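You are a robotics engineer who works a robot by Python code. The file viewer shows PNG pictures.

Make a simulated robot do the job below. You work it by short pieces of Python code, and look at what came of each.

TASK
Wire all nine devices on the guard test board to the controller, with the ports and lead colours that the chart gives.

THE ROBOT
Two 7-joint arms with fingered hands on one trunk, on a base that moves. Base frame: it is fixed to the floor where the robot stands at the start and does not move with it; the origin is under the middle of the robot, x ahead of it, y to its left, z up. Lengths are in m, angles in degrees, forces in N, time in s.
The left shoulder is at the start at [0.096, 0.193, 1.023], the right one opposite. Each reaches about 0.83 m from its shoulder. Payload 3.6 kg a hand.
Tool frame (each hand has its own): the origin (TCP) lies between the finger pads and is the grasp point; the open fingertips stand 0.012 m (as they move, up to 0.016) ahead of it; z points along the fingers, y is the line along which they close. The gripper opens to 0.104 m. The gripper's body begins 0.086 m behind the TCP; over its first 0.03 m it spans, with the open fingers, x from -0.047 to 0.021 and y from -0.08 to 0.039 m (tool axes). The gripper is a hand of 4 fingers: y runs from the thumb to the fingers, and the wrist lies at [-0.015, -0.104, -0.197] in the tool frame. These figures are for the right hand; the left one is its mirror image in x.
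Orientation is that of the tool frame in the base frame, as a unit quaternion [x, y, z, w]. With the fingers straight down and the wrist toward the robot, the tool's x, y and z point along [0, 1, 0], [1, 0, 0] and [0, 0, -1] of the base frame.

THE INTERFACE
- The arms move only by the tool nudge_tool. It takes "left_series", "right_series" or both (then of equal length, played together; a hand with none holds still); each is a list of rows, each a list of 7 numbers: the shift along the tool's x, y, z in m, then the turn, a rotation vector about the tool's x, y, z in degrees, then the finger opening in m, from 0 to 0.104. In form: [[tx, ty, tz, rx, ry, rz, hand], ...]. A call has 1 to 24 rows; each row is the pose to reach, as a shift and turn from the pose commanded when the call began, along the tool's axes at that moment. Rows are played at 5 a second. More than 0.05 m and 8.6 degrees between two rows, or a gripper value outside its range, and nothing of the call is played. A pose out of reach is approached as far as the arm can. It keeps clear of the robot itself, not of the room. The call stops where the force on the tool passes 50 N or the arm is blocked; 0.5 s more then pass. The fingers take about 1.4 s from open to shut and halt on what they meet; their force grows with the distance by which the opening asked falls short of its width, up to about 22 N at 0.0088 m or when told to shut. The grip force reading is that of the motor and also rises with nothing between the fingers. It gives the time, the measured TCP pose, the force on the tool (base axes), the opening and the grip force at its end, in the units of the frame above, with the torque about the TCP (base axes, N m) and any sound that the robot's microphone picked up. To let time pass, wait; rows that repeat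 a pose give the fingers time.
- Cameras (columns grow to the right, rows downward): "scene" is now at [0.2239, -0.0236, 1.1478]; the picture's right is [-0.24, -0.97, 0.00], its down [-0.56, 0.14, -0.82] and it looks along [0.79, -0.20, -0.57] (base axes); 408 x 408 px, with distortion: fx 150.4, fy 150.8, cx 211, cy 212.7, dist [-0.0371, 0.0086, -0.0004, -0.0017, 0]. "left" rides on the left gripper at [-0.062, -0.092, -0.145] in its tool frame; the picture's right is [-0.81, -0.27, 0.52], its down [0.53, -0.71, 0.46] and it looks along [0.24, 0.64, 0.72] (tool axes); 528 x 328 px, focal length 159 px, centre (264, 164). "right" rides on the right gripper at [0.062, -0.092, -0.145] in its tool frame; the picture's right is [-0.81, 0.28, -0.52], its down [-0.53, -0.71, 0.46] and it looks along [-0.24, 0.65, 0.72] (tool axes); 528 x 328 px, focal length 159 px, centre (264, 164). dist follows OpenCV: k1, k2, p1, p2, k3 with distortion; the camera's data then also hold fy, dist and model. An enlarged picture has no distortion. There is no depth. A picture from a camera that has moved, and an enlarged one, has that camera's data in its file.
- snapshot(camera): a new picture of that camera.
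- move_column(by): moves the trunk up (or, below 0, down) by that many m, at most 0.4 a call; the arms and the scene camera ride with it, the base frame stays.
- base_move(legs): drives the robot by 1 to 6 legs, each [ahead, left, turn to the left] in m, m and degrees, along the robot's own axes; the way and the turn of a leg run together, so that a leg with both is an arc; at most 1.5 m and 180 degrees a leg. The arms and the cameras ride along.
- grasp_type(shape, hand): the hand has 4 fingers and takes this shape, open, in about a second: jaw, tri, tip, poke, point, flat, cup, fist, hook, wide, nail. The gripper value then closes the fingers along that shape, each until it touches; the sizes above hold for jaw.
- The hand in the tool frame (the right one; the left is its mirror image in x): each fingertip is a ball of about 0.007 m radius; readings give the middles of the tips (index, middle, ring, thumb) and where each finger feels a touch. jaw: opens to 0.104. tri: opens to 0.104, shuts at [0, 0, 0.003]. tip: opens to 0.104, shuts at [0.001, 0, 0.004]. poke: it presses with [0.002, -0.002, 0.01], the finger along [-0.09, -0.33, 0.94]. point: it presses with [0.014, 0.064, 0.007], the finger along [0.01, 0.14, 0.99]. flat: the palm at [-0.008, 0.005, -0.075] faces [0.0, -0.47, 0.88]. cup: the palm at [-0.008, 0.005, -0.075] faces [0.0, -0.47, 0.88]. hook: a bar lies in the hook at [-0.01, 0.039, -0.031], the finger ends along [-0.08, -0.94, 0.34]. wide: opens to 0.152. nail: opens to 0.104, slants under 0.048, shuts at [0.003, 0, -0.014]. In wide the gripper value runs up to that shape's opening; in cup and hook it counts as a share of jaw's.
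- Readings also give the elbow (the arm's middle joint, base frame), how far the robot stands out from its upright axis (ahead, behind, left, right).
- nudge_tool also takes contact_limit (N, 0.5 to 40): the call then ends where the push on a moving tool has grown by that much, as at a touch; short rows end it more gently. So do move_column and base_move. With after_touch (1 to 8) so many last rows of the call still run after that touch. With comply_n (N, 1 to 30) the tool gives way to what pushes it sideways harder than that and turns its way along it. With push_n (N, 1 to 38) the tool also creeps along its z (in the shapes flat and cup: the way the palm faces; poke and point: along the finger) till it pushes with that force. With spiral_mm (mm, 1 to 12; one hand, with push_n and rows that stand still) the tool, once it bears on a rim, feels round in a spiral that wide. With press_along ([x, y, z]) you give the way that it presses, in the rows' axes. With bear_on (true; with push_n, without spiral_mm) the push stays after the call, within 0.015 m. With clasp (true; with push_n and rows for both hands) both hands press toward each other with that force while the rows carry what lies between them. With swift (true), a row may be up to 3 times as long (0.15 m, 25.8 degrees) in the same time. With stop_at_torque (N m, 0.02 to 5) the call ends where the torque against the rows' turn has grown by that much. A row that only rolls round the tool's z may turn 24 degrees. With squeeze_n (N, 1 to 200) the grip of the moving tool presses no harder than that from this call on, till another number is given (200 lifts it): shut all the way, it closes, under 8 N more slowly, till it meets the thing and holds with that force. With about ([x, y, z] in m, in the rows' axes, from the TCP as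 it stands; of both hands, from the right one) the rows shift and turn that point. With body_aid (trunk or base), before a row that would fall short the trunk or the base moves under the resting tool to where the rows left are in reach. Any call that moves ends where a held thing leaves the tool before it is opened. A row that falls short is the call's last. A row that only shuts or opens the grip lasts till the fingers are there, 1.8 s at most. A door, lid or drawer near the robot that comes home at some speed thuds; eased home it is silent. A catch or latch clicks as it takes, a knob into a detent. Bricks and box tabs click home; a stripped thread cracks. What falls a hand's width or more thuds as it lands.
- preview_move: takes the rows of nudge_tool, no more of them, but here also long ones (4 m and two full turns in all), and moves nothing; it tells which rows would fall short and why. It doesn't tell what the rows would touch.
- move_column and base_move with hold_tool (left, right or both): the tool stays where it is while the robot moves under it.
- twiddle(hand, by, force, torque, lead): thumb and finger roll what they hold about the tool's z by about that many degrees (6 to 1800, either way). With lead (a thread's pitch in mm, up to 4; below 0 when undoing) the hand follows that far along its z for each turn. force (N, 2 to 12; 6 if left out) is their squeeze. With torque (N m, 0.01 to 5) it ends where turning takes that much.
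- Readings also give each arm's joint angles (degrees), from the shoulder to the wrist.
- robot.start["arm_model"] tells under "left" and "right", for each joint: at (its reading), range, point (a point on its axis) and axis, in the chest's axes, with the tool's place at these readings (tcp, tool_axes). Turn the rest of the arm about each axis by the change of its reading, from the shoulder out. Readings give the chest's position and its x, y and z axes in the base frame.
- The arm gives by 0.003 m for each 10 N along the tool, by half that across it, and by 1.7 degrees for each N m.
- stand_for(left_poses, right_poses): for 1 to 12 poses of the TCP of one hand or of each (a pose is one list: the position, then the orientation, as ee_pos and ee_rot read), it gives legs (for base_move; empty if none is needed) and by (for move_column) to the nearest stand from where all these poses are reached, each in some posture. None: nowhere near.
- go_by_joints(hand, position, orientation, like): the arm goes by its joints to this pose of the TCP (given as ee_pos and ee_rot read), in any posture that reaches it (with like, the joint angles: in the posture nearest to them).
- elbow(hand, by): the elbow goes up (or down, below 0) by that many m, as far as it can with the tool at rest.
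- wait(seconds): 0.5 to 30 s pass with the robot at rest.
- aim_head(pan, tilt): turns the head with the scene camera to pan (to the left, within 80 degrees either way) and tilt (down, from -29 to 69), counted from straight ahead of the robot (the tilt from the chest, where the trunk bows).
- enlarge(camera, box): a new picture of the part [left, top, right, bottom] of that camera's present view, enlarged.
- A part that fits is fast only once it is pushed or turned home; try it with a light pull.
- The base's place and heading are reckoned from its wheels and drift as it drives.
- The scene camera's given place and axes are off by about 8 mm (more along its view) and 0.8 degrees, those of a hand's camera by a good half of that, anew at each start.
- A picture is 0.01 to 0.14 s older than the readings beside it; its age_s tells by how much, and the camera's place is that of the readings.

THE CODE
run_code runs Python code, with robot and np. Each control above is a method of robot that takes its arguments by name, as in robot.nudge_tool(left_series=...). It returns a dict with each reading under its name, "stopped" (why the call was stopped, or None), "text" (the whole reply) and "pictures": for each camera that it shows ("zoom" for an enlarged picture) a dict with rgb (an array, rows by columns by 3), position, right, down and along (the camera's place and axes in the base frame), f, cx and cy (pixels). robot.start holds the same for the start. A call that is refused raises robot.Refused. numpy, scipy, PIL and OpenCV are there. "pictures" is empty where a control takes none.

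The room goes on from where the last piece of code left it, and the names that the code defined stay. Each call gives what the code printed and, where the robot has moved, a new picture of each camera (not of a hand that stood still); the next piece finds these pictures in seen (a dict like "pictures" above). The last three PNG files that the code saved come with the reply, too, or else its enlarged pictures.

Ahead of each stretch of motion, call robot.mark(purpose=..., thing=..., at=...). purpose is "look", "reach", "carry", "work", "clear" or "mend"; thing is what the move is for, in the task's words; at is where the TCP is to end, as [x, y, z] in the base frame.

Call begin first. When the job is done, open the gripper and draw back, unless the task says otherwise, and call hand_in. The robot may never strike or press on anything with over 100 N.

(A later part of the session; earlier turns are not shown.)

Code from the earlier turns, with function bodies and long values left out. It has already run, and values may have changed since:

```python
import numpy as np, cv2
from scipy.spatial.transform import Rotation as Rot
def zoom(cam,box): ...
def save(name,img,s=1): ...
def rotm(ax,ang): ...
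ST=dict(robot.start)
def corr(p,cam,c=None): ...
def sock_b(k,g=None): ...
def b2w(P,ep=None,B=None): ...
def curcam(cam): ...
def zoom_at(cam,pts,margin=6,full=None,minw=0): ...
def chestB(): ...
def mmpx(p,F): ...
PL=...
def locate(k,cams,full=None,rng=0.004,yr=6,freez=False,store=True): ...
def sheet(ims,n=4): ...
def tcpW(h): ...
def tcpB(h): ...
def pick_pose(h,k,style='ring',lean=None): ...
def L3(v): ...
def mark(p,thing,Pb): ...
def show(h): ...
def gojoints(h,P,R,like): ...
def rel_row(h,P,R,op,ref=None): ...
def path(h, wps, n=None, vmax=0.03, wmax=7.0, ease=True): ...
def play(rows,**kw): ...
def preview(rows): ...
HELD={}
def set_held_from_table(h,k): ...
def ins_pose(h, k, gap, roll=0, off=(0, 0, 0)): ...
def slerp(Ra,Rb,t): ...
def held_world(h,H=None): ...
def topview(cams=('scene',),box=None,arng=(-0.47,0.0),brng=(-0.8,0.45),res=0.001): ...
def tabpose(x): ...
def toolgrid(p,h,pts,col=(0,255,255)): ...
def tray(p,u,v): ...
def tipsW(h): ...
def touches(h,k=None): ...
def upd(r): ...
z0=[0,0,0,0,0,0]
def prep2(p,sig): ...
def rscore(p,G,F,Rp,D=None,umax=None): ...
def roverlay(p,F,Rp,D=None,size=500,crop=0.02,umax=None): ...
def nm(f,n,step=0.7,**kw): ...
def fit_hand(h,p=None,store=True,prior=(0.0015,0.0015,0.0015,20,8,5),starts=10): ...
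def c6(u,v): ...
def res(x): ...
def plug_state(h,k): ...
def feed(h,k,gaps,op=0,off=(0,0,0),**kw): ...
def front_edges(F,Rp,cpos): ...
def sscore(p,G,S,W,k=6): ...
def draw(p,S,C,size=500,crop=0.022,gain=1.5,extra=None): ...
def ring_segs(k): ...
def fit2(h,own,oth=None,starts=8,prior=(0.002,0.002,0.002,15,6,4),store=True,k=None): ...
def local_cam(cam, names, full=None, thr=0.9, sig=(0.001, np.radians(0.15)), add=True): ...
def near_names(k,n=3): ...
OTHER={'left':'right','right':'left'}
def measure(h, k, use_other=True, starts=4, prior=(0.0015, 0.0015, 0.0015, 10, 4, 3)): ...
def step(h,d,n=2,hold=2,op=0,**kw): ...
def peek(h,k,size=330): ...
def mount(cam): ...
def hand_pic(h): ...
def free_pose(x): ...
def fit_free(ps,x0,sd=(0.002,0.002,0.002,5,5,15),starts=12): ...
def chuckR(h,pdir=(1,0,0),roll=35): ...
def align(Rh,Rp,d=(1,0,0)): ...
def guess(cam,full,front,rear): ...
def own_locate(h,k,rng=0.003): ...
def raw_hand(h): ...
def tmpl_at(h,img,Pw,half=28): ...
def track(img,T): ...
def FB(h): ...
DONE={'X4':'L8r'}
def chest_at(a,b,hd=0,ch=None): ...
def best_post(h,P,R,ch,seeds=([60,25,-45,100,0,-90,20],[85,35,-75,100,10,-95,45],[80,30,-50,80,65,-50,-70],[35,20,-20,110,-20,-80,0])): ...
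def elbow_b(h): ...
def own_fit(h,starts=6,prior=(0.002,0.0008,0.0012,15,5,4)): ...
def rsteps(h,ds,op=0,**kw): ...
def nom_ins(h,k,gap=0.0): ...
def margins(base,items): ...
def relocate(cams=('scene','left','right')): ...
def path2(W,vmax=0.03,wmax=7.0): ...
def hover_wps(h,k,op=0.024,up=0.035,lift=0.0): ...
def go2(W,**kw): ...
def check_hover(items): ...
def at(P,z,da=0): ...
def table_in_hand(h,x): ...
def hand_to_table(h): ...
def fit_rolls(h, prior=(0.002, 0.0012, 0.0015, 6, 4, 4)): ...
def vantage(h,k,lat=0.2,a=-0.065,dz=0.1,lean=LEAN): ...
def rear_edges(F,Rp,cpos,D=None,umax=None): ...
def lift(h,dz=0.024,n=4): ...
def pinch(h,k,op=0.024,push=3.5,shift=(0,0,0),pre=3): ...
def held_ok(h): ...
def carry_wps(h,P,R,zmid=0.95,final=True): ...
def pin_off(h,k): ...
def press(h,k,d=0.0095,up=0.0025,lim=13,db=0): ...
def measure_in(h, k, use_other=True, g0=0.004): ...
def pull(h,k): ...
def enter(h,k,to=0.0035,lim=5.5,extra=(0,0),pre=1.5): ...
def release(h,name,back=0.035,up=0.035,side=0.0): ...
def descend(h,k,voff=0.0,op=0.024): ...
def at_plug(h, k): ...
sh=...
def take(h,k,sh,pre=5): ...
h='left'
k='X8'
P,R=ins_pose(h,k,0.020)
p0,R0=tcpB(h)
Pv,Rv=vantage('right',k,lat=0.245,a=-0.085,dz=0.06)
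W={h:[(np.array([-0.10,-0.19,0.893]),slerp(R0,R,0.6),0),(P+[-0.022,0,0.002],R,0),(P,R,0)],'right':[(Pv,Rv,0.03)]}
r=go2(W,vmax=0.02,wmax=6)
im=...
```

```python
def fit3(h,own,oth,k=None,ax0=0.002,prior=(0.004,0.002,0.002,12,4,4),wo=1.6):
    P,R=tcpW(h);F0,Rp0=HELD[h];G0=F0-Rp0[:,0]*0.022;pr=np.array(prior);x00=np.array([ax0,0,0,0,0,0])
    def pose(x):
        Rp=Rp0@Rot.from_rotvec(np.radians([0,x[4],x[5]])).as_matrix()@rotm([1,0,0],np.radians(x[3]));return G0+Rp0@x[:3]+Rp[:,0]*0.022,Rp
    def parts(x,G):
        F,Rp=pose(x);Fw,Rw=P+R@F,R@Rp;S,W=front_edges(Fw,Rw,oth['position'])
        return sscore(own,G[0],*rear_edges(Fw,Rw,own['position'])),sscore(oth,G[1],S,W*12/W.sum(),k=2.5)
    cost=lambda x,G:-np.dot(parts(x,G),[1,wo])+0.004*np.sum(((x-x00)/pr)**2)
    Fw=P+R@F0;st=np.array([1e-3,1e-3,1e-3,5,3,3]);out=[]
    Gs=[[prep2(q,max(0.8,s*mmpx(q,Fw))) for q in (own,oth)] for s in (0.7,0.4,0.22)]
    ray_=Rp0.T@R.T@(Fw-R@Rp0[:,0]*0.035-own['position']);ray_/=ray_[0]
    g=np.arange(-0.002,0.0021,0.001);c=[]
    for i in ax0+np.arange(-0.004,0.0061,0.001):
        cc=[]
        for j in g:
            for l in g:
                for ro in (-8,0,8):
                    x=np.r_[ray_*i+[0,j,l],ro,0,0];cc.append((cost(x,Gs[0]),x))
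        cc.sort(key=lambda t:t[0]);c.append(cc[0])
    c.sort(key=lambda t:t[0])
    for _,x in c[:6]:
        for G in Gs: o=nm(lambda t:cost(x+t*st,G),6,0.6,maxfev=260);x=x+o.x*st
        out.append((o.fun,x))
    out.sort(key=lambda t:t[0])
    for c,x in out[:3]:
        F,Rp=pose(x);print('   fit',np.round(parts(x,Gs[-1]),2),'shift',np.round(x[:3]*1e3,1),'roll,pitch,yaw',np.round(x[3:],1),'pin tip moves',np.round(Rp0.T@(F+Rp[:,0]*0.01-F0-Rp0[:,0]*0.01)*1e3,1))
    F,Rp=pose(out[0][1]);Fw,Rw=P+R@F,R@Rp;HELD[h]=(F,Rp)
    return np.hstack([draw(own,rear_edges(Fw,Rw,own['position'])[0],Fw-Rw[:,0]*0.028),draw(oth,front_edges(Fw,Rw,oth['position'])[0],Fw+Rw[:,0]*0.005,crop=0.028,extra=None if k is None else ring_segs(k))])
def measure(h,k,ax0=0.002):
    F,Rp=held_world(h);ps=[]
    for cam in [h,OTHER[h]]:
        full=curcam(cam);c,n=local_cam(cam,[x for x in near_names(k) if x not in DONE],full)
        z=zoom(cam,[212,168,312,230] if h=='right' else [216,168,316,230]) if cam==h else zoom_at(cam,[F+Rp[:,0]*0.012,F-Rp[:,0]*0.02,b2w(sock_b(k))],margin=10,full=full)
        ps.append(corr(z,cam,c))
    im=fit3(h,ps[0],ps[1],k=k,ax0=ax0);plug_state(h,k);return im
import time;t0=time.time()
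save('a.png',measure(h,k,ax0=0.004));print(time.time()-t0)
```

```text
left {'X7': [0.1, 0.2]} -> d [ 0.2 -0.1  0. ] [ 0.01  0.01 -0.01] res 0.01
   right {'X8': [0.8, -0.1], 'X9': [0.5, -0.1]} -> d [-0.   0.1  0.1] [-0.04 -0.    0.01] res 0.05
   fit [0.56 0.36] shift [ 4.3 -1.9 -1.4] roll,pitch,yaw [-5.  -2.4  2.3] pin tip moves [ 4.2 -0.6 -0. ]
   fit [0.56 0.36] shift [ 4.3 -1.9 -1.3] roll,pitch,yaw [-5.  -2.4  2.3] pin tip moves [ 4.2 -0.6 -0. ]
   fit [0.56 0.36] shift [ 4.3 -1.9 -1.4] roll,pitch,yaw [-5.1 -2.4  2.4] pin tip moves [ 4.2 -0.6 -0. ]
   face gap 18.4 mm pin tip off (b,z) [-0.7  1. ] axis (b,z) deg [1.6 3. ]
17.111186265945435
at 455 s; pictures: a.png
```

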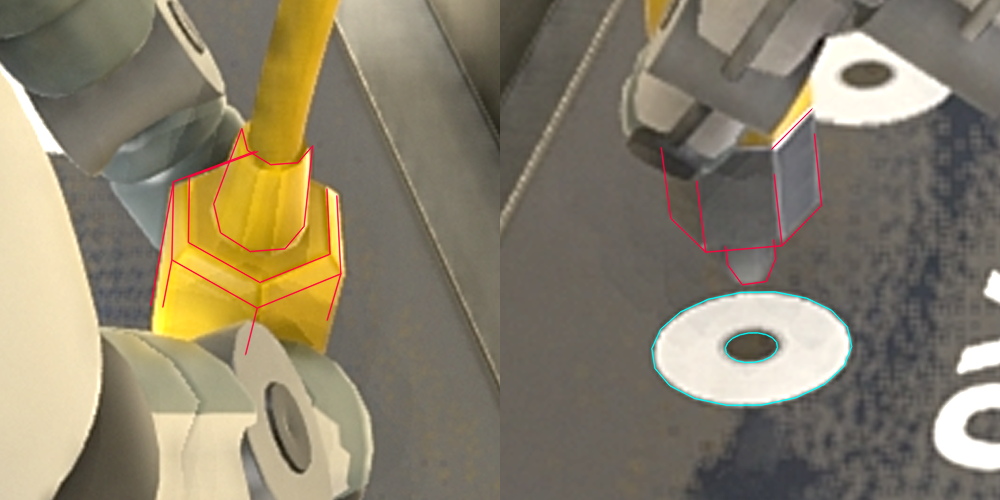

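```python
def enter(h,k,to=0.004,lim=5.5,extra=(0,0),frac=0.5):
    g,o,u=pin_off(h,k);p,R=tcpB(h);F,Rp=HELD[h];sg=1 if h=='right' else -1;s=sock_b(k)
    want=np.array([1,u[1]*(1-frac)+sg*np.radians(0.7),u[2]*(1-frac)]);want/=np.linalg.norm(want)
    ax=np.cross(u,want);an=np.arcsin(np.linalg.norm(ax));Rc=lambda f:Rot.from_rotvec(ax/max(1e-9,np.linalg.norm(ax))*an*f).as_matrix()
    tip=F+Rp[:,0]*0.008;T0=p+R@tip
    def pose(gap,f,dz=0):
        T=np.array([s[0]-gap+0.008,*(T0[1:]+(s[1:]+np.array(extra)-T0[1:])*f)])+[0,0,dz];Rn=Rc(f)@R
        return rel_row(h,T-Rn@tip,Rn,0)
    g1=min(g-0.0003,0.0115);rows=[pose((g+g1)/2,0.65),pose(g1,1)]
    n=int(np.ceil((g1-to)/0.0025))
    for i in range(1,n+1): rows.append(pose(g1+(to-g1)*i/n,1))
    rows.append(rows[-1])
    r=play({h:rows},contact_limit=lim);touches(h);plug_state(h,k);return r
mark('work','yellow lead, press plug into X8',ins_pose(h,k,0.0)[0])
enter(h,k);x,im=measure_in(h,k);save('a.png',im)
```

```text
left tcpB [-0.0296 -0.1823  0.8965] q [94.9, 44.7, -76.9, 74.7, 107.3, -27.2, -101.9] F_B [-0.5 -0.9  0.5] gap 0.0081 grip 21.0 stopped stopped in row 6 (left hand): the force on the tool changed by as much as was asked; the commanded pose now lies on the row's line, as far along as the tool got
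   index tip(u,v,w) [-21.4 -10.    0.6] touch [-22.2  -7.5   2.5] tool [-0.0007  0.0104  0.0041] [-0.0002, 0.0075, 0.0026]
   middle tip(u,v,w) [-63.6  -6.1  50. ] touch None tool [ 0.008  -0.0034 -0.0589] None
   thumb tip(u,v,w) [-22.5  11.3   6.1] touch [-22.9   6.3   4.1] tool [-0.0011 -0.0116  0.0025] [-0.002, -0.0063, 0.0028]
   face gap 5.6 mm pin tip off (b,z) [-2.8 -1.6] axis (b,z) deg [-0.1  1.5]
   left no rings
   right {'X9': [0.6, -0.0]} -> d [-0.1  0.2  0. ] [-0.03 -0.01 -0.  ] res 0.01
   in-hole fit 0.80 gap 6.7 yaw 2.2 pitch 3.3 roll -20 [-0.8  0.4]
   in-hole fit 0.80 gap 6.7 yaw 2.1 pitch 3.4 roll -20 [-0.8  0.4]
at 457 s; pictures: scene, left, a.png
```

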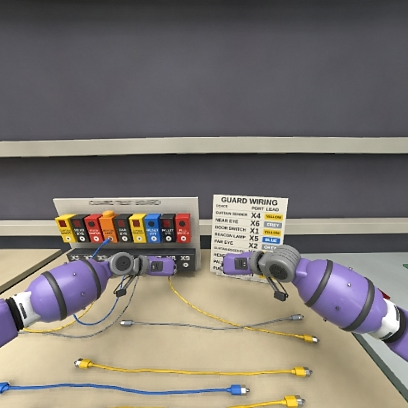

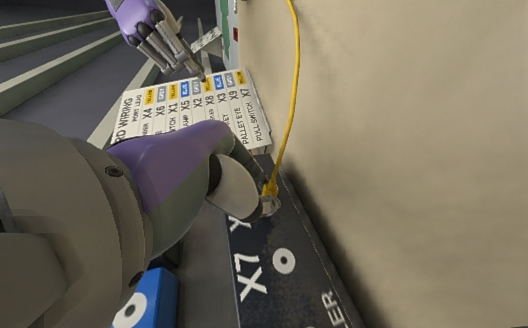

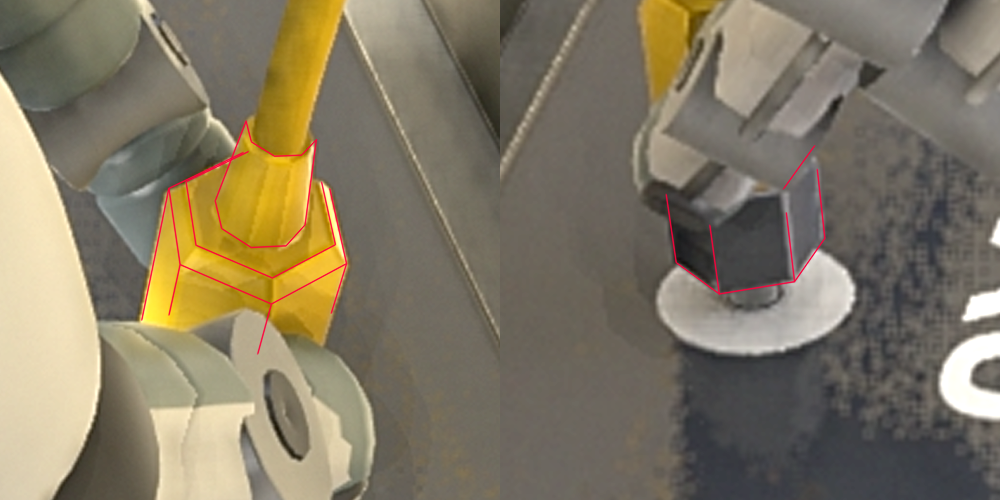

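```python
def seat(h,k,x,ftar=10.5,lim=13,cb=0.0013,cz=0.001):
    f=max(0,-FB(h)[0]);sg=1 if h=='right' else -1
    d=x[0]-0.0005+(ftar-f)/1.8e3;g=1.1 if f<6 else 1.5;w=max(0,ftar-f)/8
    tb=np.radians(x[1])*0.025*g;tz=np.radians(x[2])*0.025*g
    n=max(3,int(np.ceil(d/0.0025)));ds=[]
    for i in range(1,n+1):
        t=i/n;c=min(1,t*2.2);ds.append([d*t,tb*c-sg*cb*w*t,tz*c+cz*w*t])
    print('   seat',np.round(np.array(ds[-1])*1e3,1))
    r=rsteps(h,ds+[ds[-1]]*2,contact_limit=lim);touches(h);return 'snap' in r['text']
def finish(h,k,x):
    ok=seat(h,k,x)
    if ok: print('pull %.1f N'%pull(h,k))
    x,im=measure_in(h,k);save('a.png',im);return ok and x[0]<0.0018 and FB(h)[0]>1.5,x
ok,x=finish(h,k,x);print(ok)
```

```text
seat [11.8  2.7  2.8]
>>> heard: snap
left tcpB [-0.0222 -0.1795  0.8997] q [94.9, 43.1, -75.3, 71.5, 108.8, -29.5, -104.5] F_B [-10.   -3.7  -1.3] gap 0.0074 grip 22.2 stopped None
   index tip(u,v,w) [-21.6 -12.6   0.3] touch [-21.7  -7.5   1.1] tool [-0.0006  0.013   0.0038] [-0.001, 0.0078, 0.0039]
   middle tip(u,v,w) [-63.3  -7.8  49.2] touch None tool [ 0.0079 -0.0016 -0.0584] None
   thumb tip(u,v,w) [-22.4  11.4   5.2] touch [-23.1   7.6   4.3] tool [-0.0017 -0.0115  0.0032] [-0.0021, -0.0076, 0.0027]
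left tcpB [-0.0224 -0.1802  0.8976] q [94.6, 43.7, -75.7, 72.9, 107.7, -28.2, -103.3] F_B [0.7 0.1 0.5] gap 0.007 grip 10.2 stopped None
pull 0.7 N
   left no rings
   right {'X9': [0.6, 0.0]} -> d [-0.1  0.2  0. ] [-0.03 -0.01 -0.  ] res 0.01
   in-hole fit 0.87 gap -0.3 yaw 2.2 pitch 2.9 roll -22 [ 0.  -0.1]
   in-hole fit 0.87 gap -0.3 yaw 2.2 pitch 2.9 roll -22 [-0.  -0.1]
False
at 460 s; pictures: scene, left, a.png
```

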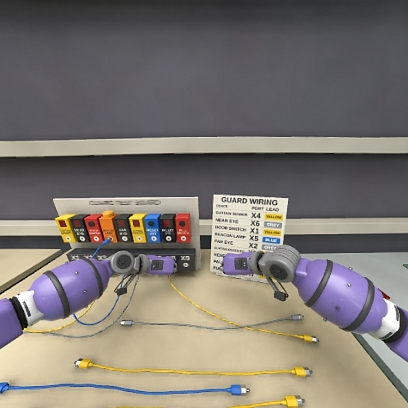

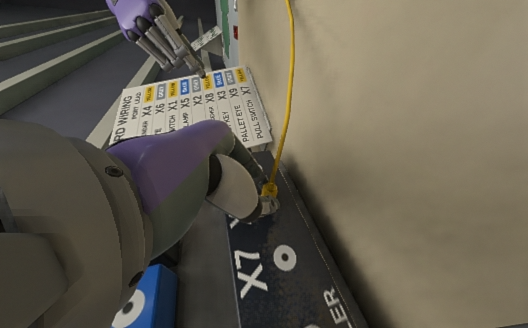

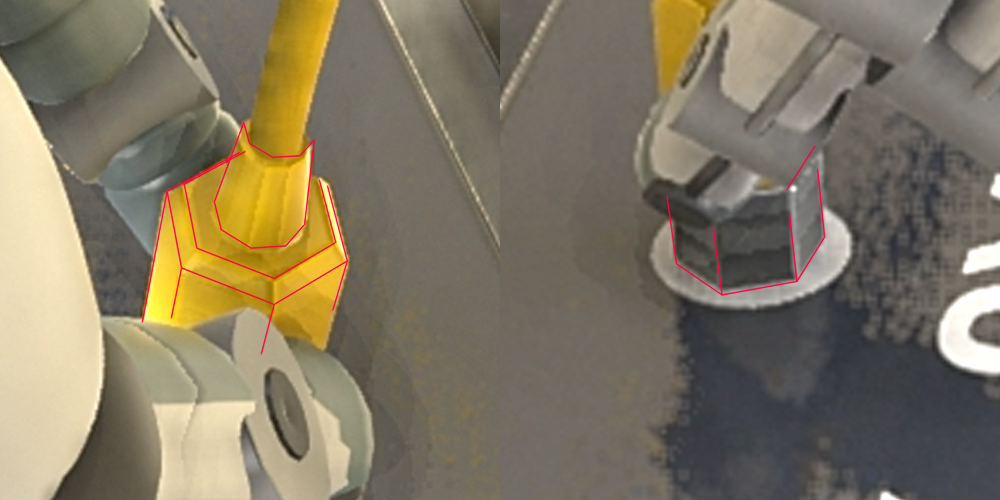

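```python
BIAS={'left':np.array([2.0,2.5]),'right':np.array([-1.5,1.0])}
def pull(h,k):
    F=FB(h);f=-F[0]+3.6;sg=1 if h=='right' else -1
    d=np.array([-f/1.68,F[1]/1.5+0.08*f*sg,F[2]/1.5-0.13*f])*1e-3
    r=rsteps(h,[d*0.5,d,d,d]);return FB(h)[0]
f=pull(h,k);print(f);save('a.png',peek(h,k))
if f>2:
    release(h,'yellow lead, plug in X8');DONE['X8']='L9l'
    full={c:curcam(c) for c in ('scene','left','right')}
    IM=[]
    for kk,cs in [('L7l',['scene']),('L7r',['scene'])]:
        ims,x=locate(kk,cs,full,rng=0.012,yr=10);IM+=ims
    save('b.png',sheet(IM,2))
    save('c.png',topview(arng=(-0.40,0.02),brng=(-0.9,0.35),res=0.00125))
```

```text
left tcpB [-0.0254 -0.1803  0.8956] q [94.6, 43.9, -76.0, 73.4, 107.2, -27.8, -102.5] F_B [2.8 1.5 1.6] gap 0.0077 grip 22.3 stopped None
2.8137774186069042
left tcpB [-0.0607 -0.1819  0.9308] q [99.6, 51.7, -81.4, 87.2, 99.2, -25.5, -88.0] F_B [ 0.2  0.2 -0.4] gap 0.0323 grip 0.0 stopped None
L7l [-0.2053 -0.0584 91.1317] score 0.38 moved [-0.   0.2]
L7r [ -0.1873  -0.6565 -85.6206] score 0.35 moved [0.  0.1]
at 463 s; pictures: scene, left, a.png, b.png, c.png
```

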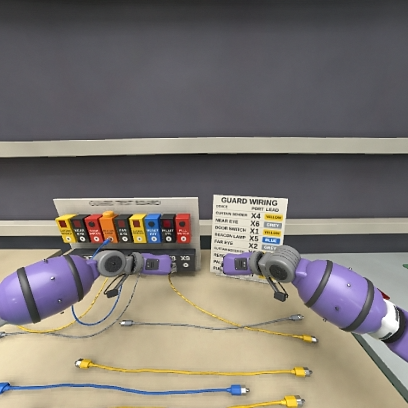

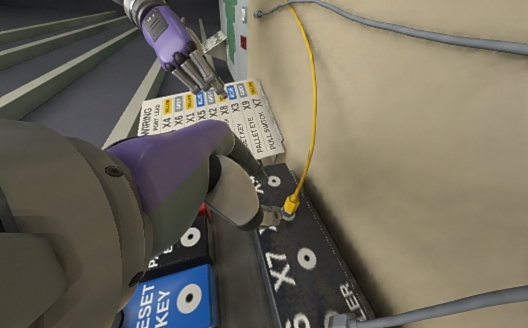

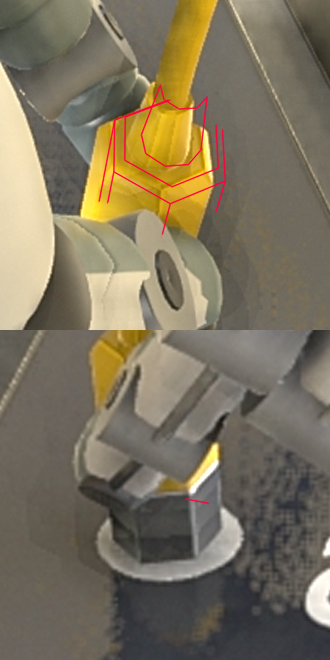

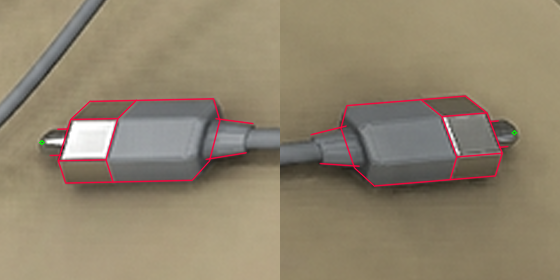

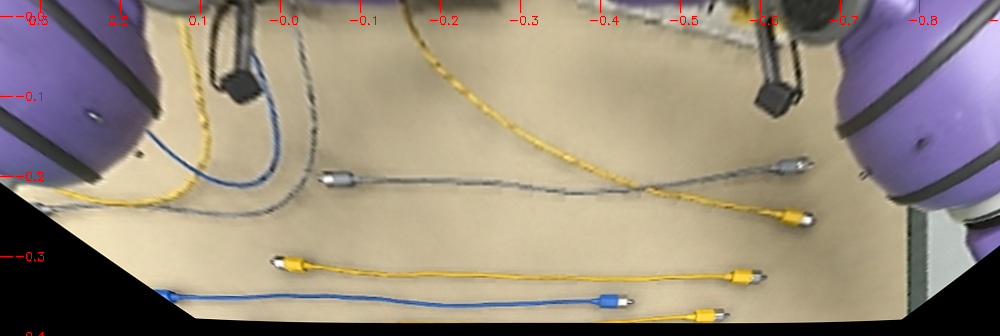

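```python
margins((-0.725,-0.357,0.5),[('right','X9'),('left','PE')])
mark('reach','grey lead, both plugs',pick_pose('left','L7l')[0])
W={'left':hover_wps('left','L7l',up=0.025,lift=0.015),'right':hover_wps('right','L7r',up=0.025)}
r=go2(W)
if r and not r['stopped']:
    play({'left':descend('left','L7l'),'right':descend('right','L7r')})
    SH={};ims=[]
    for h,k in (('left','L7l'),('right','L7r')): SH[h],im=at_plug(h,k);ims.append(im)
    print(SH);save('a.png',np.hstack(ims))
```

```text
(-0.725, -0.357, 0.5) r X9: m32 q4 64 q6 -21 ez 1.09 | l PE: m62 q4 82 q6 -47 ez 1.08
left tcpB [-0.2044 -0.0833  0.8569] q [75.0, 38.8, -69.0, 108.1, -2.9, -107.9, 33.6] F_B [-0.6 -0.7 -0.3] gap 0.027 grip 0.1 stopped None
right tcpB [-0.1884 -0.6311  0.8563] q [56.9, 32.1, -44.5, 108.4, -17.9, -98.2, 13.3] F_B [ 1.2 -0.1  1.3] gap 0.0247 grip 0.0 stopped None
  elbow left [-0.4639  0.0095  0.999 ] err [0.4 1.7 1.4]
  elbow right [-0.5045 -0.6968  0.9365] err [ 1.  -1.2  0.8]
left tcpB [-0.2056 -0.0878  0.8306] q [72.8, 37.3, -70.5, 104.6, -5.5, -105.5, 35.5] F_B [-0.1 -0.5 -0.2] gap 0.027 grip 0.0 stopped None
right tcpB [-0.1904 -0.6287  0.8296] q [54.9, 31.3, -45.5, 105.8, -19.7, -95.7, 15.5] F_B [ 0.6 -0.6  3.8] gap 0.0246 grip 0.0 stopped None
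   fit [0.54 0.  ] shift [0.1 1.3 0.8] roll,pitch,yaw [ 0.4  0.5 -1.4] pin tip moves [0.1 0.5 0.5]
   fit [0.54 0.  ] shift [0.1 1.3 0.8] roll,pitch,yaw [ 0.5  0.5 -1.4] pin tip moves [0.1 0.5 0.5]
   tips middle (u,v,w) [-26.9  -0.2   2.9] plug [-0.2061 -0.0583 89.7385] z 0.8256
   fit [0.58 0.  ] shift [-0.1  1.1  0.9] roll,pitch,yaw [ 1.3 -0.3  2. ] pin tip moves [-0.2  2.2  1. ]
   fit [0.58 0.  ] shift [-0.1  1.1  0.9] roll,pitch,yaw [ 1.3 -0.3  2. ] pin tip moves [-0.1  2.2  1. ]
   tips middle (u,v,w) [-25.1  -2.1   1. ] plug [ -0.1854  -0.6562 -83.6434] z 0.8260
{'left': array([-0.0001,  0.0044,  0.    ]), 'right': array([ 0.0018, -0.0024,  0.    ])}
at 468 s; pictures: scene, right, left, a.png
```

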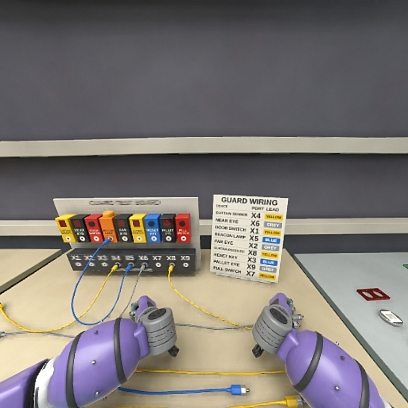

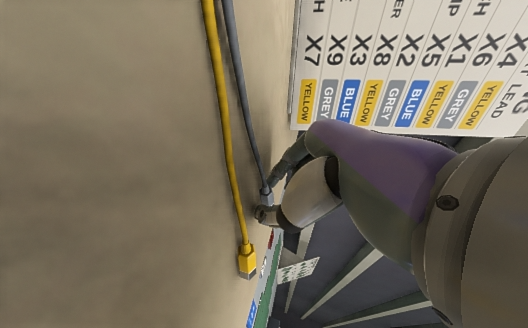

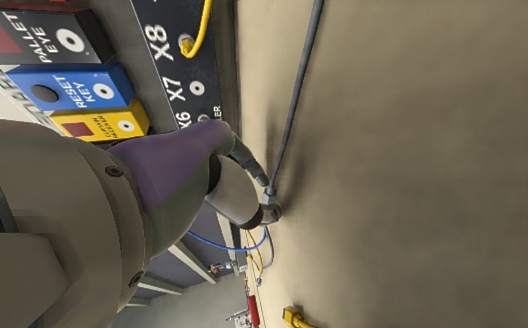

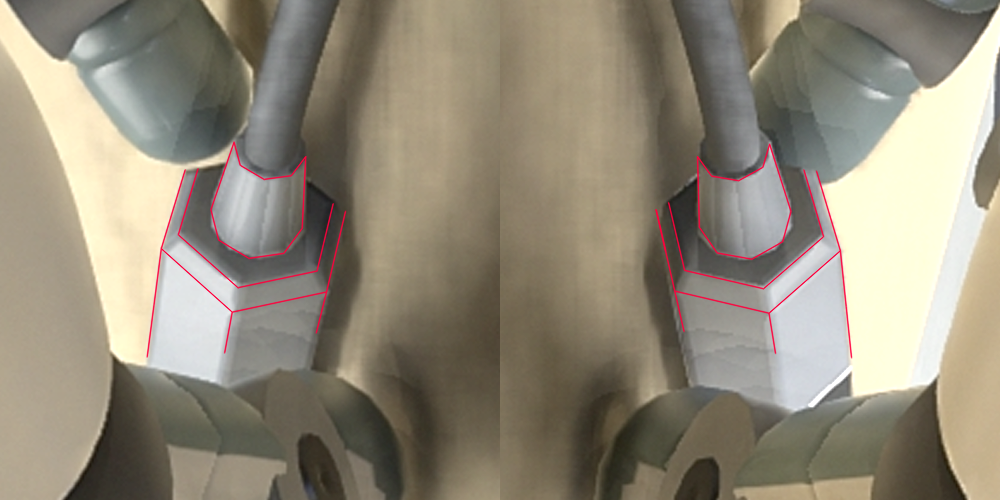

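```python
def lift(h,dz=0.024,back=0.004):
    p,R=tcpB(h);u=R@HELD[h][1][:,0];u[2]=0
    return rsteps(h,[np.array([0,0,dz*f])-u*back*f*f for f in (0.12,0.35,0.68,1.0)])
a=take('right','L7r',SH['right'],pre=2)
b=take('left','L7l',SH['left'],pre=4)
save('a.png',np.hstack([x for x in (b,a) if x is not None]))
```

```text
right tcpB [-0.1887 -0.6307  0.8305] q [55.0, 31.4, -45.3, 105.4, -19.6, -95.1, 15.5] F_B [ 0.7 -0.1  4.5] gap 0.0127 grip 22.2 stopped None
   index tip(u,v,w) [-22.5  14.4   3. ] touch [-20.1  11.4   1.7] tool [0.0003 0.0149 0.0037] [-0.0002, 0.012, 0.0065]
   middle tip(u,v,w) [-59.5  -2.   43.4] touch None tool [-0.0092 -0.0027 -0.0499] None
   thumb tip(u,v,w) [-24.5 -11.7   3.9] touch [-23.1  -6.2   1.9] tool [ 0.0003 -0.0113  0.0023] [0.0011, -0.0057, 0.0044]
right tcpB [-0.1876 -0.627   0.8537] q [56.6, 31.2, -44.3, 108.1, -18.4, -98.4, 12.7] F_B [-0.1 -0.6 -0.4] gap 0.0131 grip 9.8 stopped None
   roll start 0 score 0.607 F [-10.5   2.   19.7] axis [-0.595  0.032  0.803] roll 13
   roll start 12 score 0.607 F [-10.8   2.   20.3] axis [-0.598  0.021  0.801] roll 14
   roll start -12 score 0.514 F [-9.7  1.1 21.4] axis [-0.57  -0.002  0.822] roll -1
   index tip(u,v,w) [-19.7  11.   -2.8] touch [-20.2   8.2   0.1] tool [0.0012 0.013  0.0044] [-0.0003, 0.0095, 0.0027]
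   middle tip(u,v,w) [-64.3   7.1  44.3] touch None tool [-0.0083 -0.003  -0.0579] None
   thumb tip(u,v,w) [-21.  -13.5   4.1] touch [-20.1  -8.3   1.2] tool [ 0.001  -0.0125  0.0032] [0.0018, -0.0067, 0.0048]
left tcpB [-0.2057 -0.0813  0.8288] q [72.6, 37.9, -70.3, 104.6, -5.6, -104.9, 35.6] F_B [-0.4 -0.2  4.6] gap 0.0163 grip 21.7 stopped None
   index tip(u,v,w) [-20.7 -12.    1.4] touch [-20.   -8.9   2. ] tool [-0.0007  0.0116  0.0031] [0.0002, 0.0085, 0.0033]
   middle tip(u,v,w) [-63.1   0.7  45.8] touch None tool [ 0.0089 -0.0019 -0.0574] None
   thumb tip(u,v,w) [-22.1  13.1   2.8] touch [-22.    7.7   0.4] tool [ 0.     -0.0136  0.0015] [-0.0019, -0.0082, 0.003]
left tcpB [-0.2059 -0.0871  0.8523] q [74.0, 38.0, -68.9, 107.5, -4.3, -107.9, 33.3] F_B [ 0.8  0.5 -0.3] gap 0.0156 grip 10.1 stopped None
   roll start 0 score 0.470 F [ 9.6  0.1 20. ] axis [0.607 0.016 0.795] roll 0
   roll start 12 score 0.489 F [10.  -0.7 20. ] axis [ 0.596 -0.022  0.803] roll -13
   roll start -12 score 0.553 F [ 9.9  0.2 22.4] axis [0.566 0.044 0.823] roll 11
   index tip(u,v,w) [-21.9 -12.8   3.7] touch [-21.6  -8.4   5.6] tool [-0.0019  0.0125  0.0032] [0.0006, 0.0086, 0.0021]
   middle tip(u,v,w) [-68.2   8.8  43.5] touch None tool [ 0.0079 -0.0028 -0.0589] None
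   thumb tip(u,v,w) [-23.4  13.3   1.1] touch [-22.9   6.9  -0.4] tool [ 0.     -0.0136  0.0015] [-0.0021, -0.0076, 0.0032]
at 474 s; pictures: scene, right, left, a.png
```

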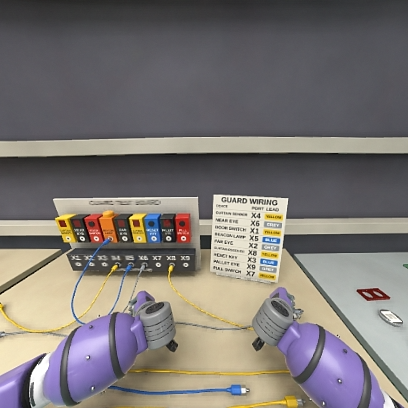

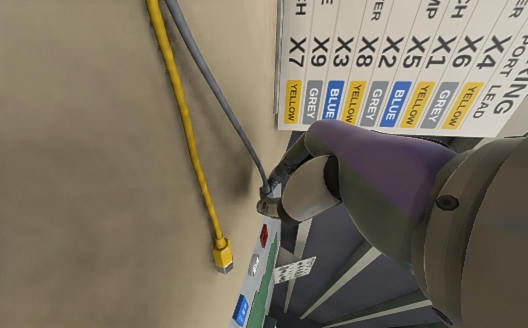

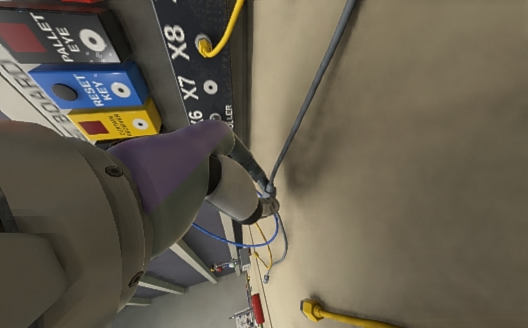

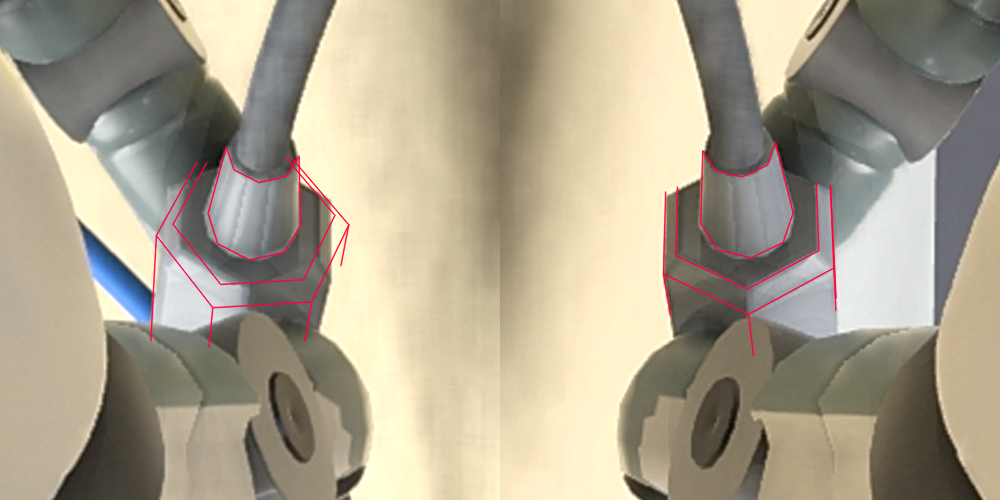

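```python
NOM={'right':(np.array([-0.0112,0.0012,0.0203]),np.array([-0.603,0.015,0.797]),12),'left':(np.array([0.0105,-0.0008,0.0205]),np.array([0.603,0.005,0.797]),-11)}
def nom_held(h,du=0.0):
    F,u,ro=NOM[h];u=u/np.linalg.norm(u);v=np.array([0,1.0 if h=='right' else -1.0,0]);v=v-u*(u@v);v/=np.linalg.norm(v)
    return F+u*du,np.stack([u,v,np.cross(u,v)],1)@rotm([1,0,0],np.radians(ro))
def fit_rolls(h,keep=False):
    if not keep:
        F0,Rp0=HELD[h];F,Rp=nom_held(h);HELD[h]=(F+Rp[:,0]*((F0-F)@Rp[:,0]),Rp)
    im=fit2(h,hand_pic(h),None,starts=3,prior=(0.0012,0.0012,0.0012,4,3,3));return im
print(np.round(nom_held('right')[1],2),np.round(HELD['right'][1],2))
b=fit_rolls('left');save('b.png',b)
mark('carry','grey lead, to X9 and the pallet eye',ins_pose('right','X9',0)[0])
W={'right':carry_wps('right',*ins_pose('right','X9',0.019)),'left':carry_wps('left',*vantage('left','X9',lat=0.225,a=-0.075,dz=0.08),final=False)}
r=go2(W,vmax=0.024,wmax=5.5)
if r and not r['stopped']:
    h='right';k='X9';touches('left');touches(h);save('a.png',measure(h,k))
```

```text
[[-0.6  -0.16 -0.78]
 [ 0.02  0.98 -0.21]
 [ 0.8  -0.14 -0.59]] [[-0.6  -0.18 -0.78]
 [ 0.02  0.97 -0.24]
 [ 0.8  -0.16 -0.58]]
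   fit [0.59 0.  ] shift [ 0.  -0.1  0.1] roll,pitch,yaw [ 1.1  0.9 -1.9] pin tip moves [ 0.  -1.2 -0.4]
   fit [0.59 0.  ] shift [-0.  -0.1  0.2] roll,pitch,yaw [ 1.6  0.7 -1.8] pin tip moves [-0.  -1.1 -0.3]
right tcpB [-0.0428 -0.2403  0.8936] q [86.2, 7.3, -65.1, 69.7, 35.2, -36.2, -45.4] F_B [0.1 0.4 0.4] gap 0.0109 grip 9.5 stopped None
left tcpB [-0.074  -0.0145  0.9723] q [93.4, 63.9, -65.3, 75.4, 125.2, -44.2, -120.1] F_B [-0.3  0.9 -0.4] gap 0.0141 grip 9.5 stopped None
  elbow right [-0.3829 -0.561   1.0161] err [-1.   1.6 -2.9]
  elbow left [-0.5068  0.1061  1.1117] err [ 1.   0.9 -0.7]
   index tip(u,v,w) [-21.9 -13.1  -1.5] touch [-21.4  -9.1   0.6] tool [-0.0016  0.0124  0.003 ] [-0.0001, 0.0081, 0.0027]
   middle tip(u,v,w) [-66.5  -7.6  44.7] touch None tool [ 0.0079 -0.0028 -0.0589] None
   thumb tip(u,v,w) [-23.2  12.1   5.1] touch [-22.7   6.7   2.8] tool [ 0.     -0.0136  0.0015] [-0.0009, -0.0079, 0.0025]
   index tip(u,v,w) [-19.6  12.1  -1.6] touch [-20.3   7.8   0.3] tool [0.     0.0137 0.0036] [-0.0003, 0.0091, 0.0026]
   middle tip(u,v,w) [-65.6   8.5  45.2] touch None tool [-0.0084 -0.0019 -0.0597] None
   thumb tip(u,v,w) [-20.4 -11.2   4.7] touch [-19.7  -7.3   2.2] tool [-0.0003 -0.0104  0.003 ] [0.0006, -0.006, 0.0044]
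   right no rings
   left {'X9': [1.4, 1.0]} -> d [ 0.3 -0.4 -0.1] [0.06 0.04 0.01] res 0.02
   fit [0.49 0.38] shift [ 2.7 -0.5 -1. ] roll,pitch,yaw [ 2.4 -1.9  0.8] pin tip moves [ 2.6 -0.   0.1]
   fit [0.48 0.37] shift [ 3.5 -0.4 -1. ] roll,pitch,yaw [ 3.7 -3.1 -0.5] pin tip moves [ 3.5 -0.7  0.7]
   fit [0.48 0.37] shift [ 3.5 -0.4 -1. ] roll,pitch,yaw [ 3.7 -3.1 -0.5] pin tip moves [ 3.5 -0.7  0.7]
   face gap 17.4 mm pin tip off (b,z) [ 1.4 -2.8] axis (b,z) deg [0.3 2. ]
at 479 s; pictures: scene, right, left, b.png, a.png
```

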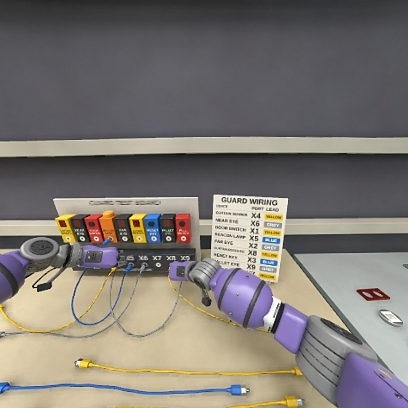

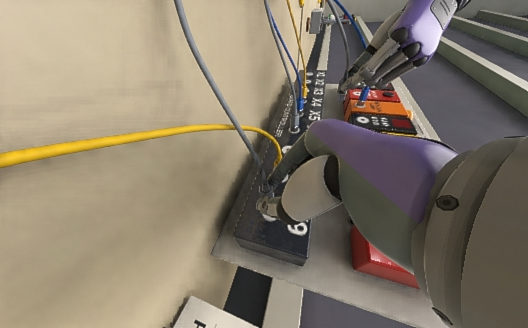

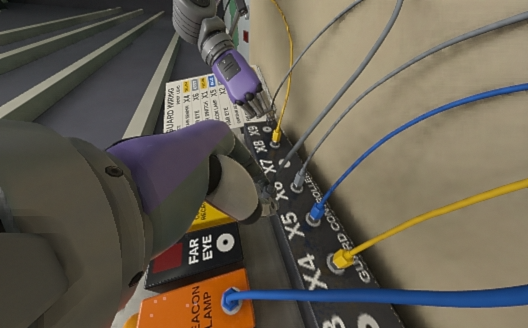

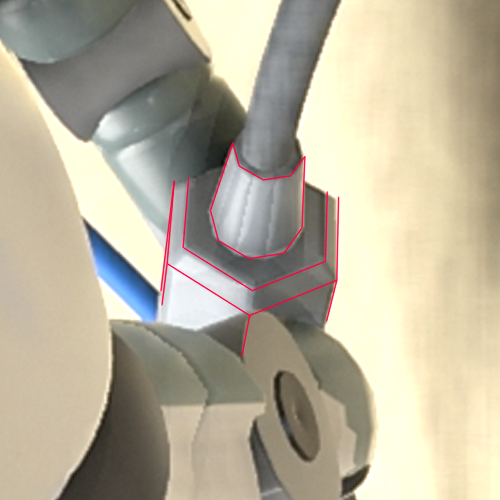

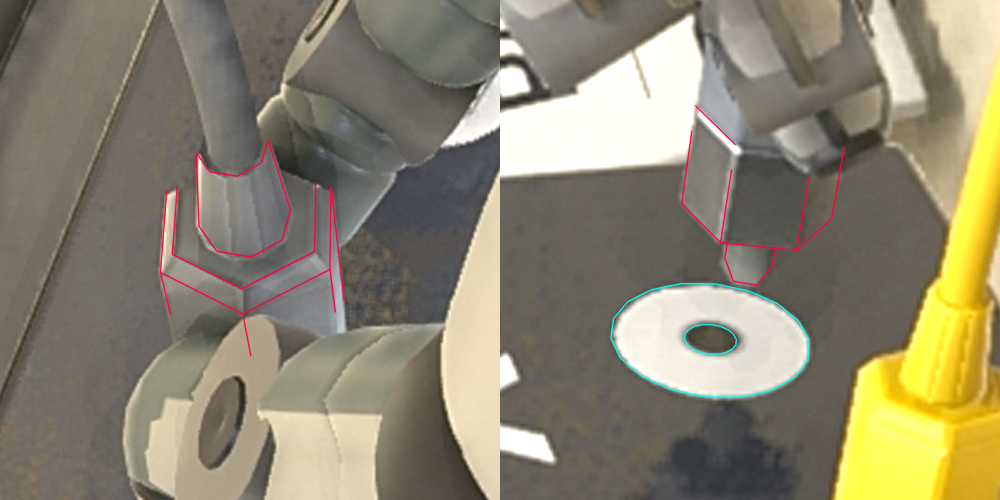

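```python
mark('work','grey lead, press plug into X9',ins_pose(h,k,0.0)[0])
enter(h,k,frac=0.3);x,im=measure_in(h,k);save('a.png',im)
```

```text
right tcpB [-0.0323 -0.2421  0.8984] q [88.5, 6.6, -65.8, 65.9, 40.9, -34.7, -49.4] F_B [-2.6  0.6 -0.9] gap 0.0112 grip 22.2 stopped None
   index tip(u,v,w) [-21.9  12.2  -1.3] touch [-23.    8.1   1.2] tool [0.     0.0134 0.0039] [-0.0003, 0.0087, 0.0023]
   middle tip(u,v,w) [-66.6  11.7  47.2] touch None tool [-0.0084 -0.0019 -0.0597] None
   thumb tip(u,v,w) [-23.  -10.4   6.2] touch [-23.   -7.    4.3] tool [-0.0003 -0.0104  0.003 ] [0.0004, -0.0066, 0.0034]
   face gap 6.9 mm pin tip off (b,z) [0.1 1.7] axis (b,z) deg [1.  1.5]
   right {'X7': [-0.9, 0.4]} -> d [-0.2 -0.4 -0. ] [ 0.05 -0.02 -0.01] res 0.01
   left no rings
   in-hole fit 0.71 gap 6.6 yaw -0.9 pitch -0.0 roll 21 [0.6 0.1]
   in-hole fit 0.71 gap 6.5 yaw -1.1 pitch -0.0 roll 21 [0.5 0.1]
at 480 s; pictures: scene, right, a.png
```

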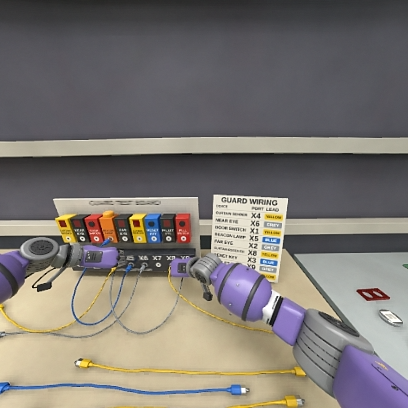

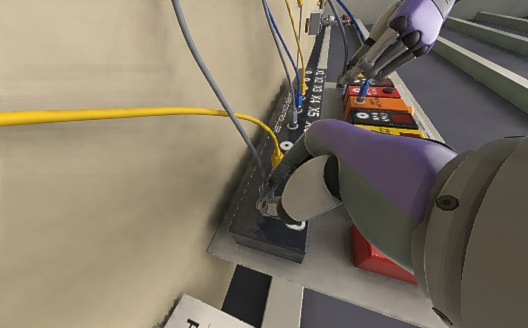

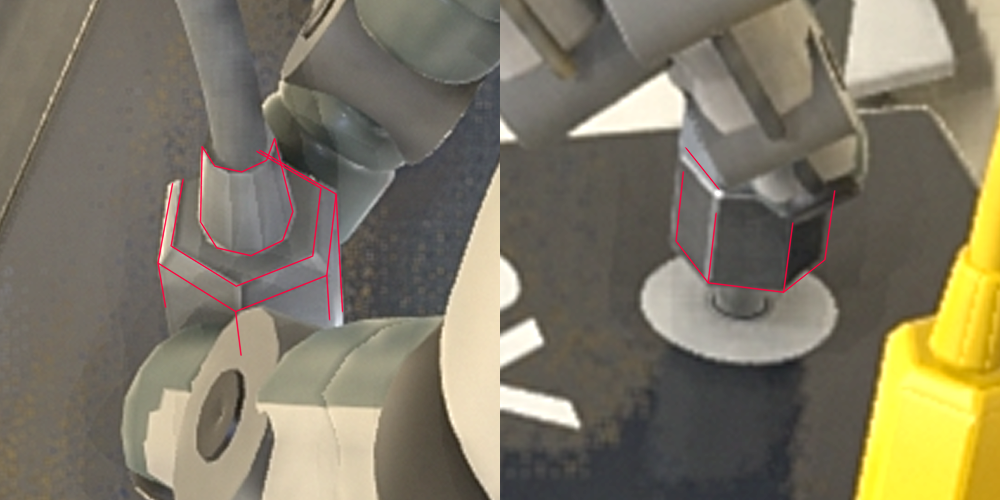

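```python
ok,x=finish(h,k,x);print(ok)
```

```text
seat [10.5 -1.7  1. ]
>>> heard: snap
right tcpB [-0.0254 -0.2442  0.8974] q [89.8, 5.9, -66.3, 62.8, 44.7, -33.3, -52.5] F_B [-9.3  1.7 -0.9] gap 0.0119 grip 21.6 stopped None
   index tip(u,v,w) [-23.2  12.1  -1. ] touch [-22.2   8.2   0.8] tool [0.0007 0.0132 0.0027] [-0.0005, 0.009, 0.0032]
   middle tip(u,v,w) [-66.6  11.7  47.2] touch None tool [-0.0084 -0.0019 -0.0597] None
   thumb tip(u,v,w) [-25.2 -10.4   5.1] touch [-24.   -6.3   3.7] tool [ 0.0019 -0.0102  0.0019] [0.0014, -0.0058, 0.0029]
right tcpB [-0.0253 -0.2427  0.8951] q [88.9, 6.2, -66.0, 64.1, 42.3, -33.8, -50.8] F_B [ 1.8 -0.4 -0.6] gap 0.0099 grip 22.1 stopped None
pull 1.8 N
   right {'X7': [-0.6, -0.3]} -> d [ 0.2 -0.2 -0.1] [ 0.02  0.03 -0.  ] res 0.01
   left no rings
   in-hole fit 0.77 gap -0.0 yaw 0.8 pitch 2.8 roll 15 [0.1 0.2]
   in-hole fit 0.77 gap -0.0 yaw 1.1 pitch 2.8 roll 15 [0.2 0.2]
True
at 483 s; pictures: scene, right, a.png
```

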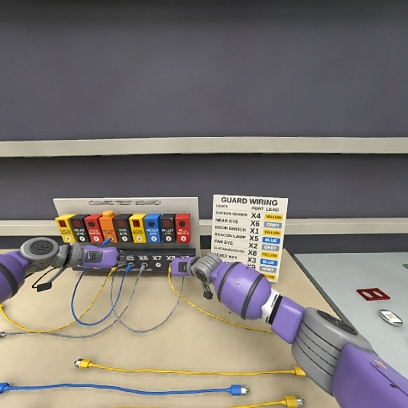

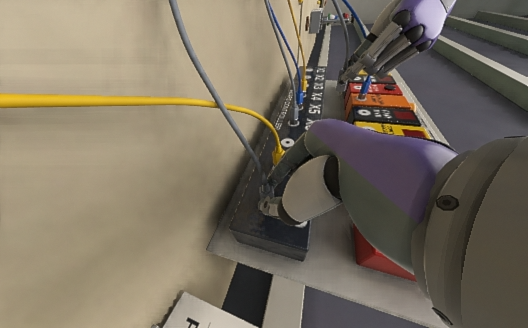

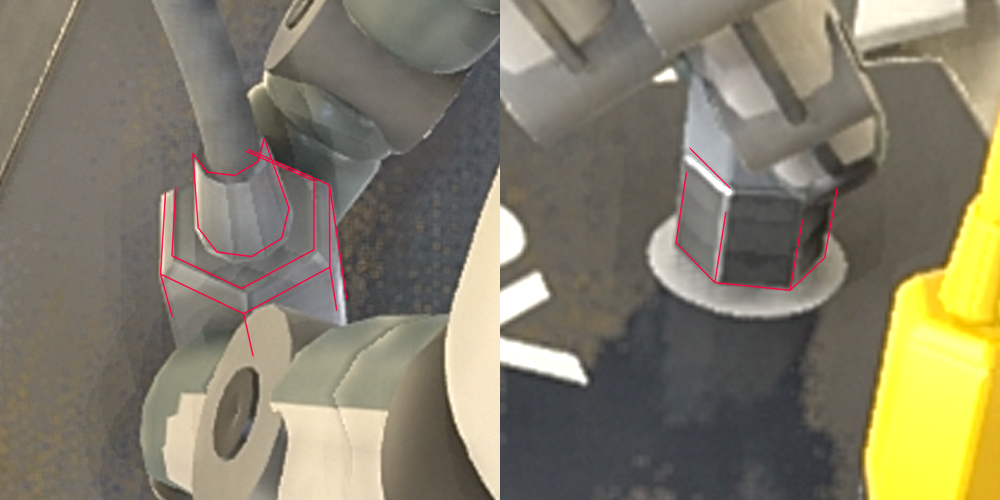

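```python
def pull(h,k):
    F=FB(h);f=-F[0]+4.2;sg=1 if h=='right' else -1
    d=np.array([-f/1.68,F[1]/1.5+0.08*f*sg,F[2]/1.5-0.13*f])*1e-3
    r=rsteps(h,[d*0.5,d,d,d]);return FB(h)[0]
def second(h,k,thing,Pv,Rv,gap=0.019):
    o=OTHER[h];F,Rp=HELD[h];b=fit_rolls(h,keep=True)
    P,R=ins_pose(h,k,gap);pl,Rl=tcpB(h);pr,Rr=tcpB(o);mark('carry',thing,ins_pose(h,k,0)[0])
    m=P+(pl-P)*0.18;m[0]=P[0]-0.024
    W={h:[(m,R,0),(P,R,0)],o:[(pr+(Pv-pr)*[1,0.6,0.6]+[-0.01,0,0],slerp(Rr,Rv,0.6),0.03),(Pv,Rv,0.03)]}
    r=go2(W,vmax=0.022,wmax=5)
    if r and not r['stopped']: touches(h);save('a.png',measure(h,k,ax0=0.003))
release('right','grey lead, plug in X9');DONE['X9']='L7r'
h='left';k='PE'
second(h,k,'grey lead, plug to the pallet eye',*vantage('right',k,lat=0.23,a=-0.085,dz=0.02))
```

```text
right tcpB [-0.0626 -0.2433  0.9327] q [87.7, 10.3, -63.8, 79.4, 35.7, -43.7, -42.4] F_B [-0.6 -0.3  0.2] gap 0.032 grip 0.0 stopped None
   fit [0.53 0.  ] shift [0.3 0.5 0.1] roll,pitch,yaw [-4.8 -4.8  0.2] pin tip moves [0.2 0.6 2.7]
   fit [0.43 0.  ] shift [ 0.  -0.1 -1.4] roll,pitch,yaw [ 3.9 -0.  -1.5] pin tip moves [ 0.  -0.9 -1.4]
left tcpB [-0.0417 -0.1816  1.0281] q [110.1, 49.2, -77.4, 84.4, 97.8, -39.3, -78.3] F_B [-0.6 -0.6  0.1] gap 0.014 grip 9.6 stopped None
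right tcpB [-0.0858 -0.4122  1.0416] q [93.7, 38.2, -55.2, 101.8, 61.4, -52.3, -51.5] F_B [0.  0.2 0. ] gap 0.032 grip 0.0 stopped None
  elbow left [-0.4362  0.0558  1.147 ] err [ 1.1 -0.2  0.8]
  elbow right [-0.4096 -0.7201  1.0764] err [-0.8 -2.  -1.6]
   index tip(u,v,w) [-20.9 -13.1  -2.2] touch [-21.1  -9.5  -0.6] tool [-0.0003  0.012   0.0039] [0.0, 0.0081, 0.0034]
   middle tip(u,v,w) [-63.  -11.9  47.4] touch None tool [ 0.0079 -0.0028 -0.0589] None
   thumb tip(u,v,w) [-23.1  11.1   6.1] touch [-22.5   5.6   2.5] tool [ 0.     -0.0136  0.0015] [-0.0013, -0.0073, 0.0032]
   left no rings
   right {'PE': [-2.2, 1.0]} -> d [-0.3 -0.6 -0.1] [ 0.1  -0.04 -0.02] res 0.04
   fit [0.45 0.52] shift [ 4.4 -1.7 -0.9] roll,pitch,yaw [-1.7 -2.3  0.2] pin tip moves [ 4.4 -1.6  0.3]
   fit [0.46 0.49] shift [ 3.6 -1.4 -0.8] roll,pitch,yaw [-1.2 -2.6 -0.4] pin tip moves [ 3.5 -1.6  0.6]
   fit [0.45 0.5 ] shift [ 3.7 -1.4 -0.6] roll,pitch,yaw [-1.  -2.1  0.4] pin tip moves [ 3.7 -1.1  0.6]
   face gap 13.4 mm pin tip off (b,z) [-1.8  1.4] axis (b,z) deg [0.5 2. ]
at 489 s; pictures: scene, right, left, a.png
```

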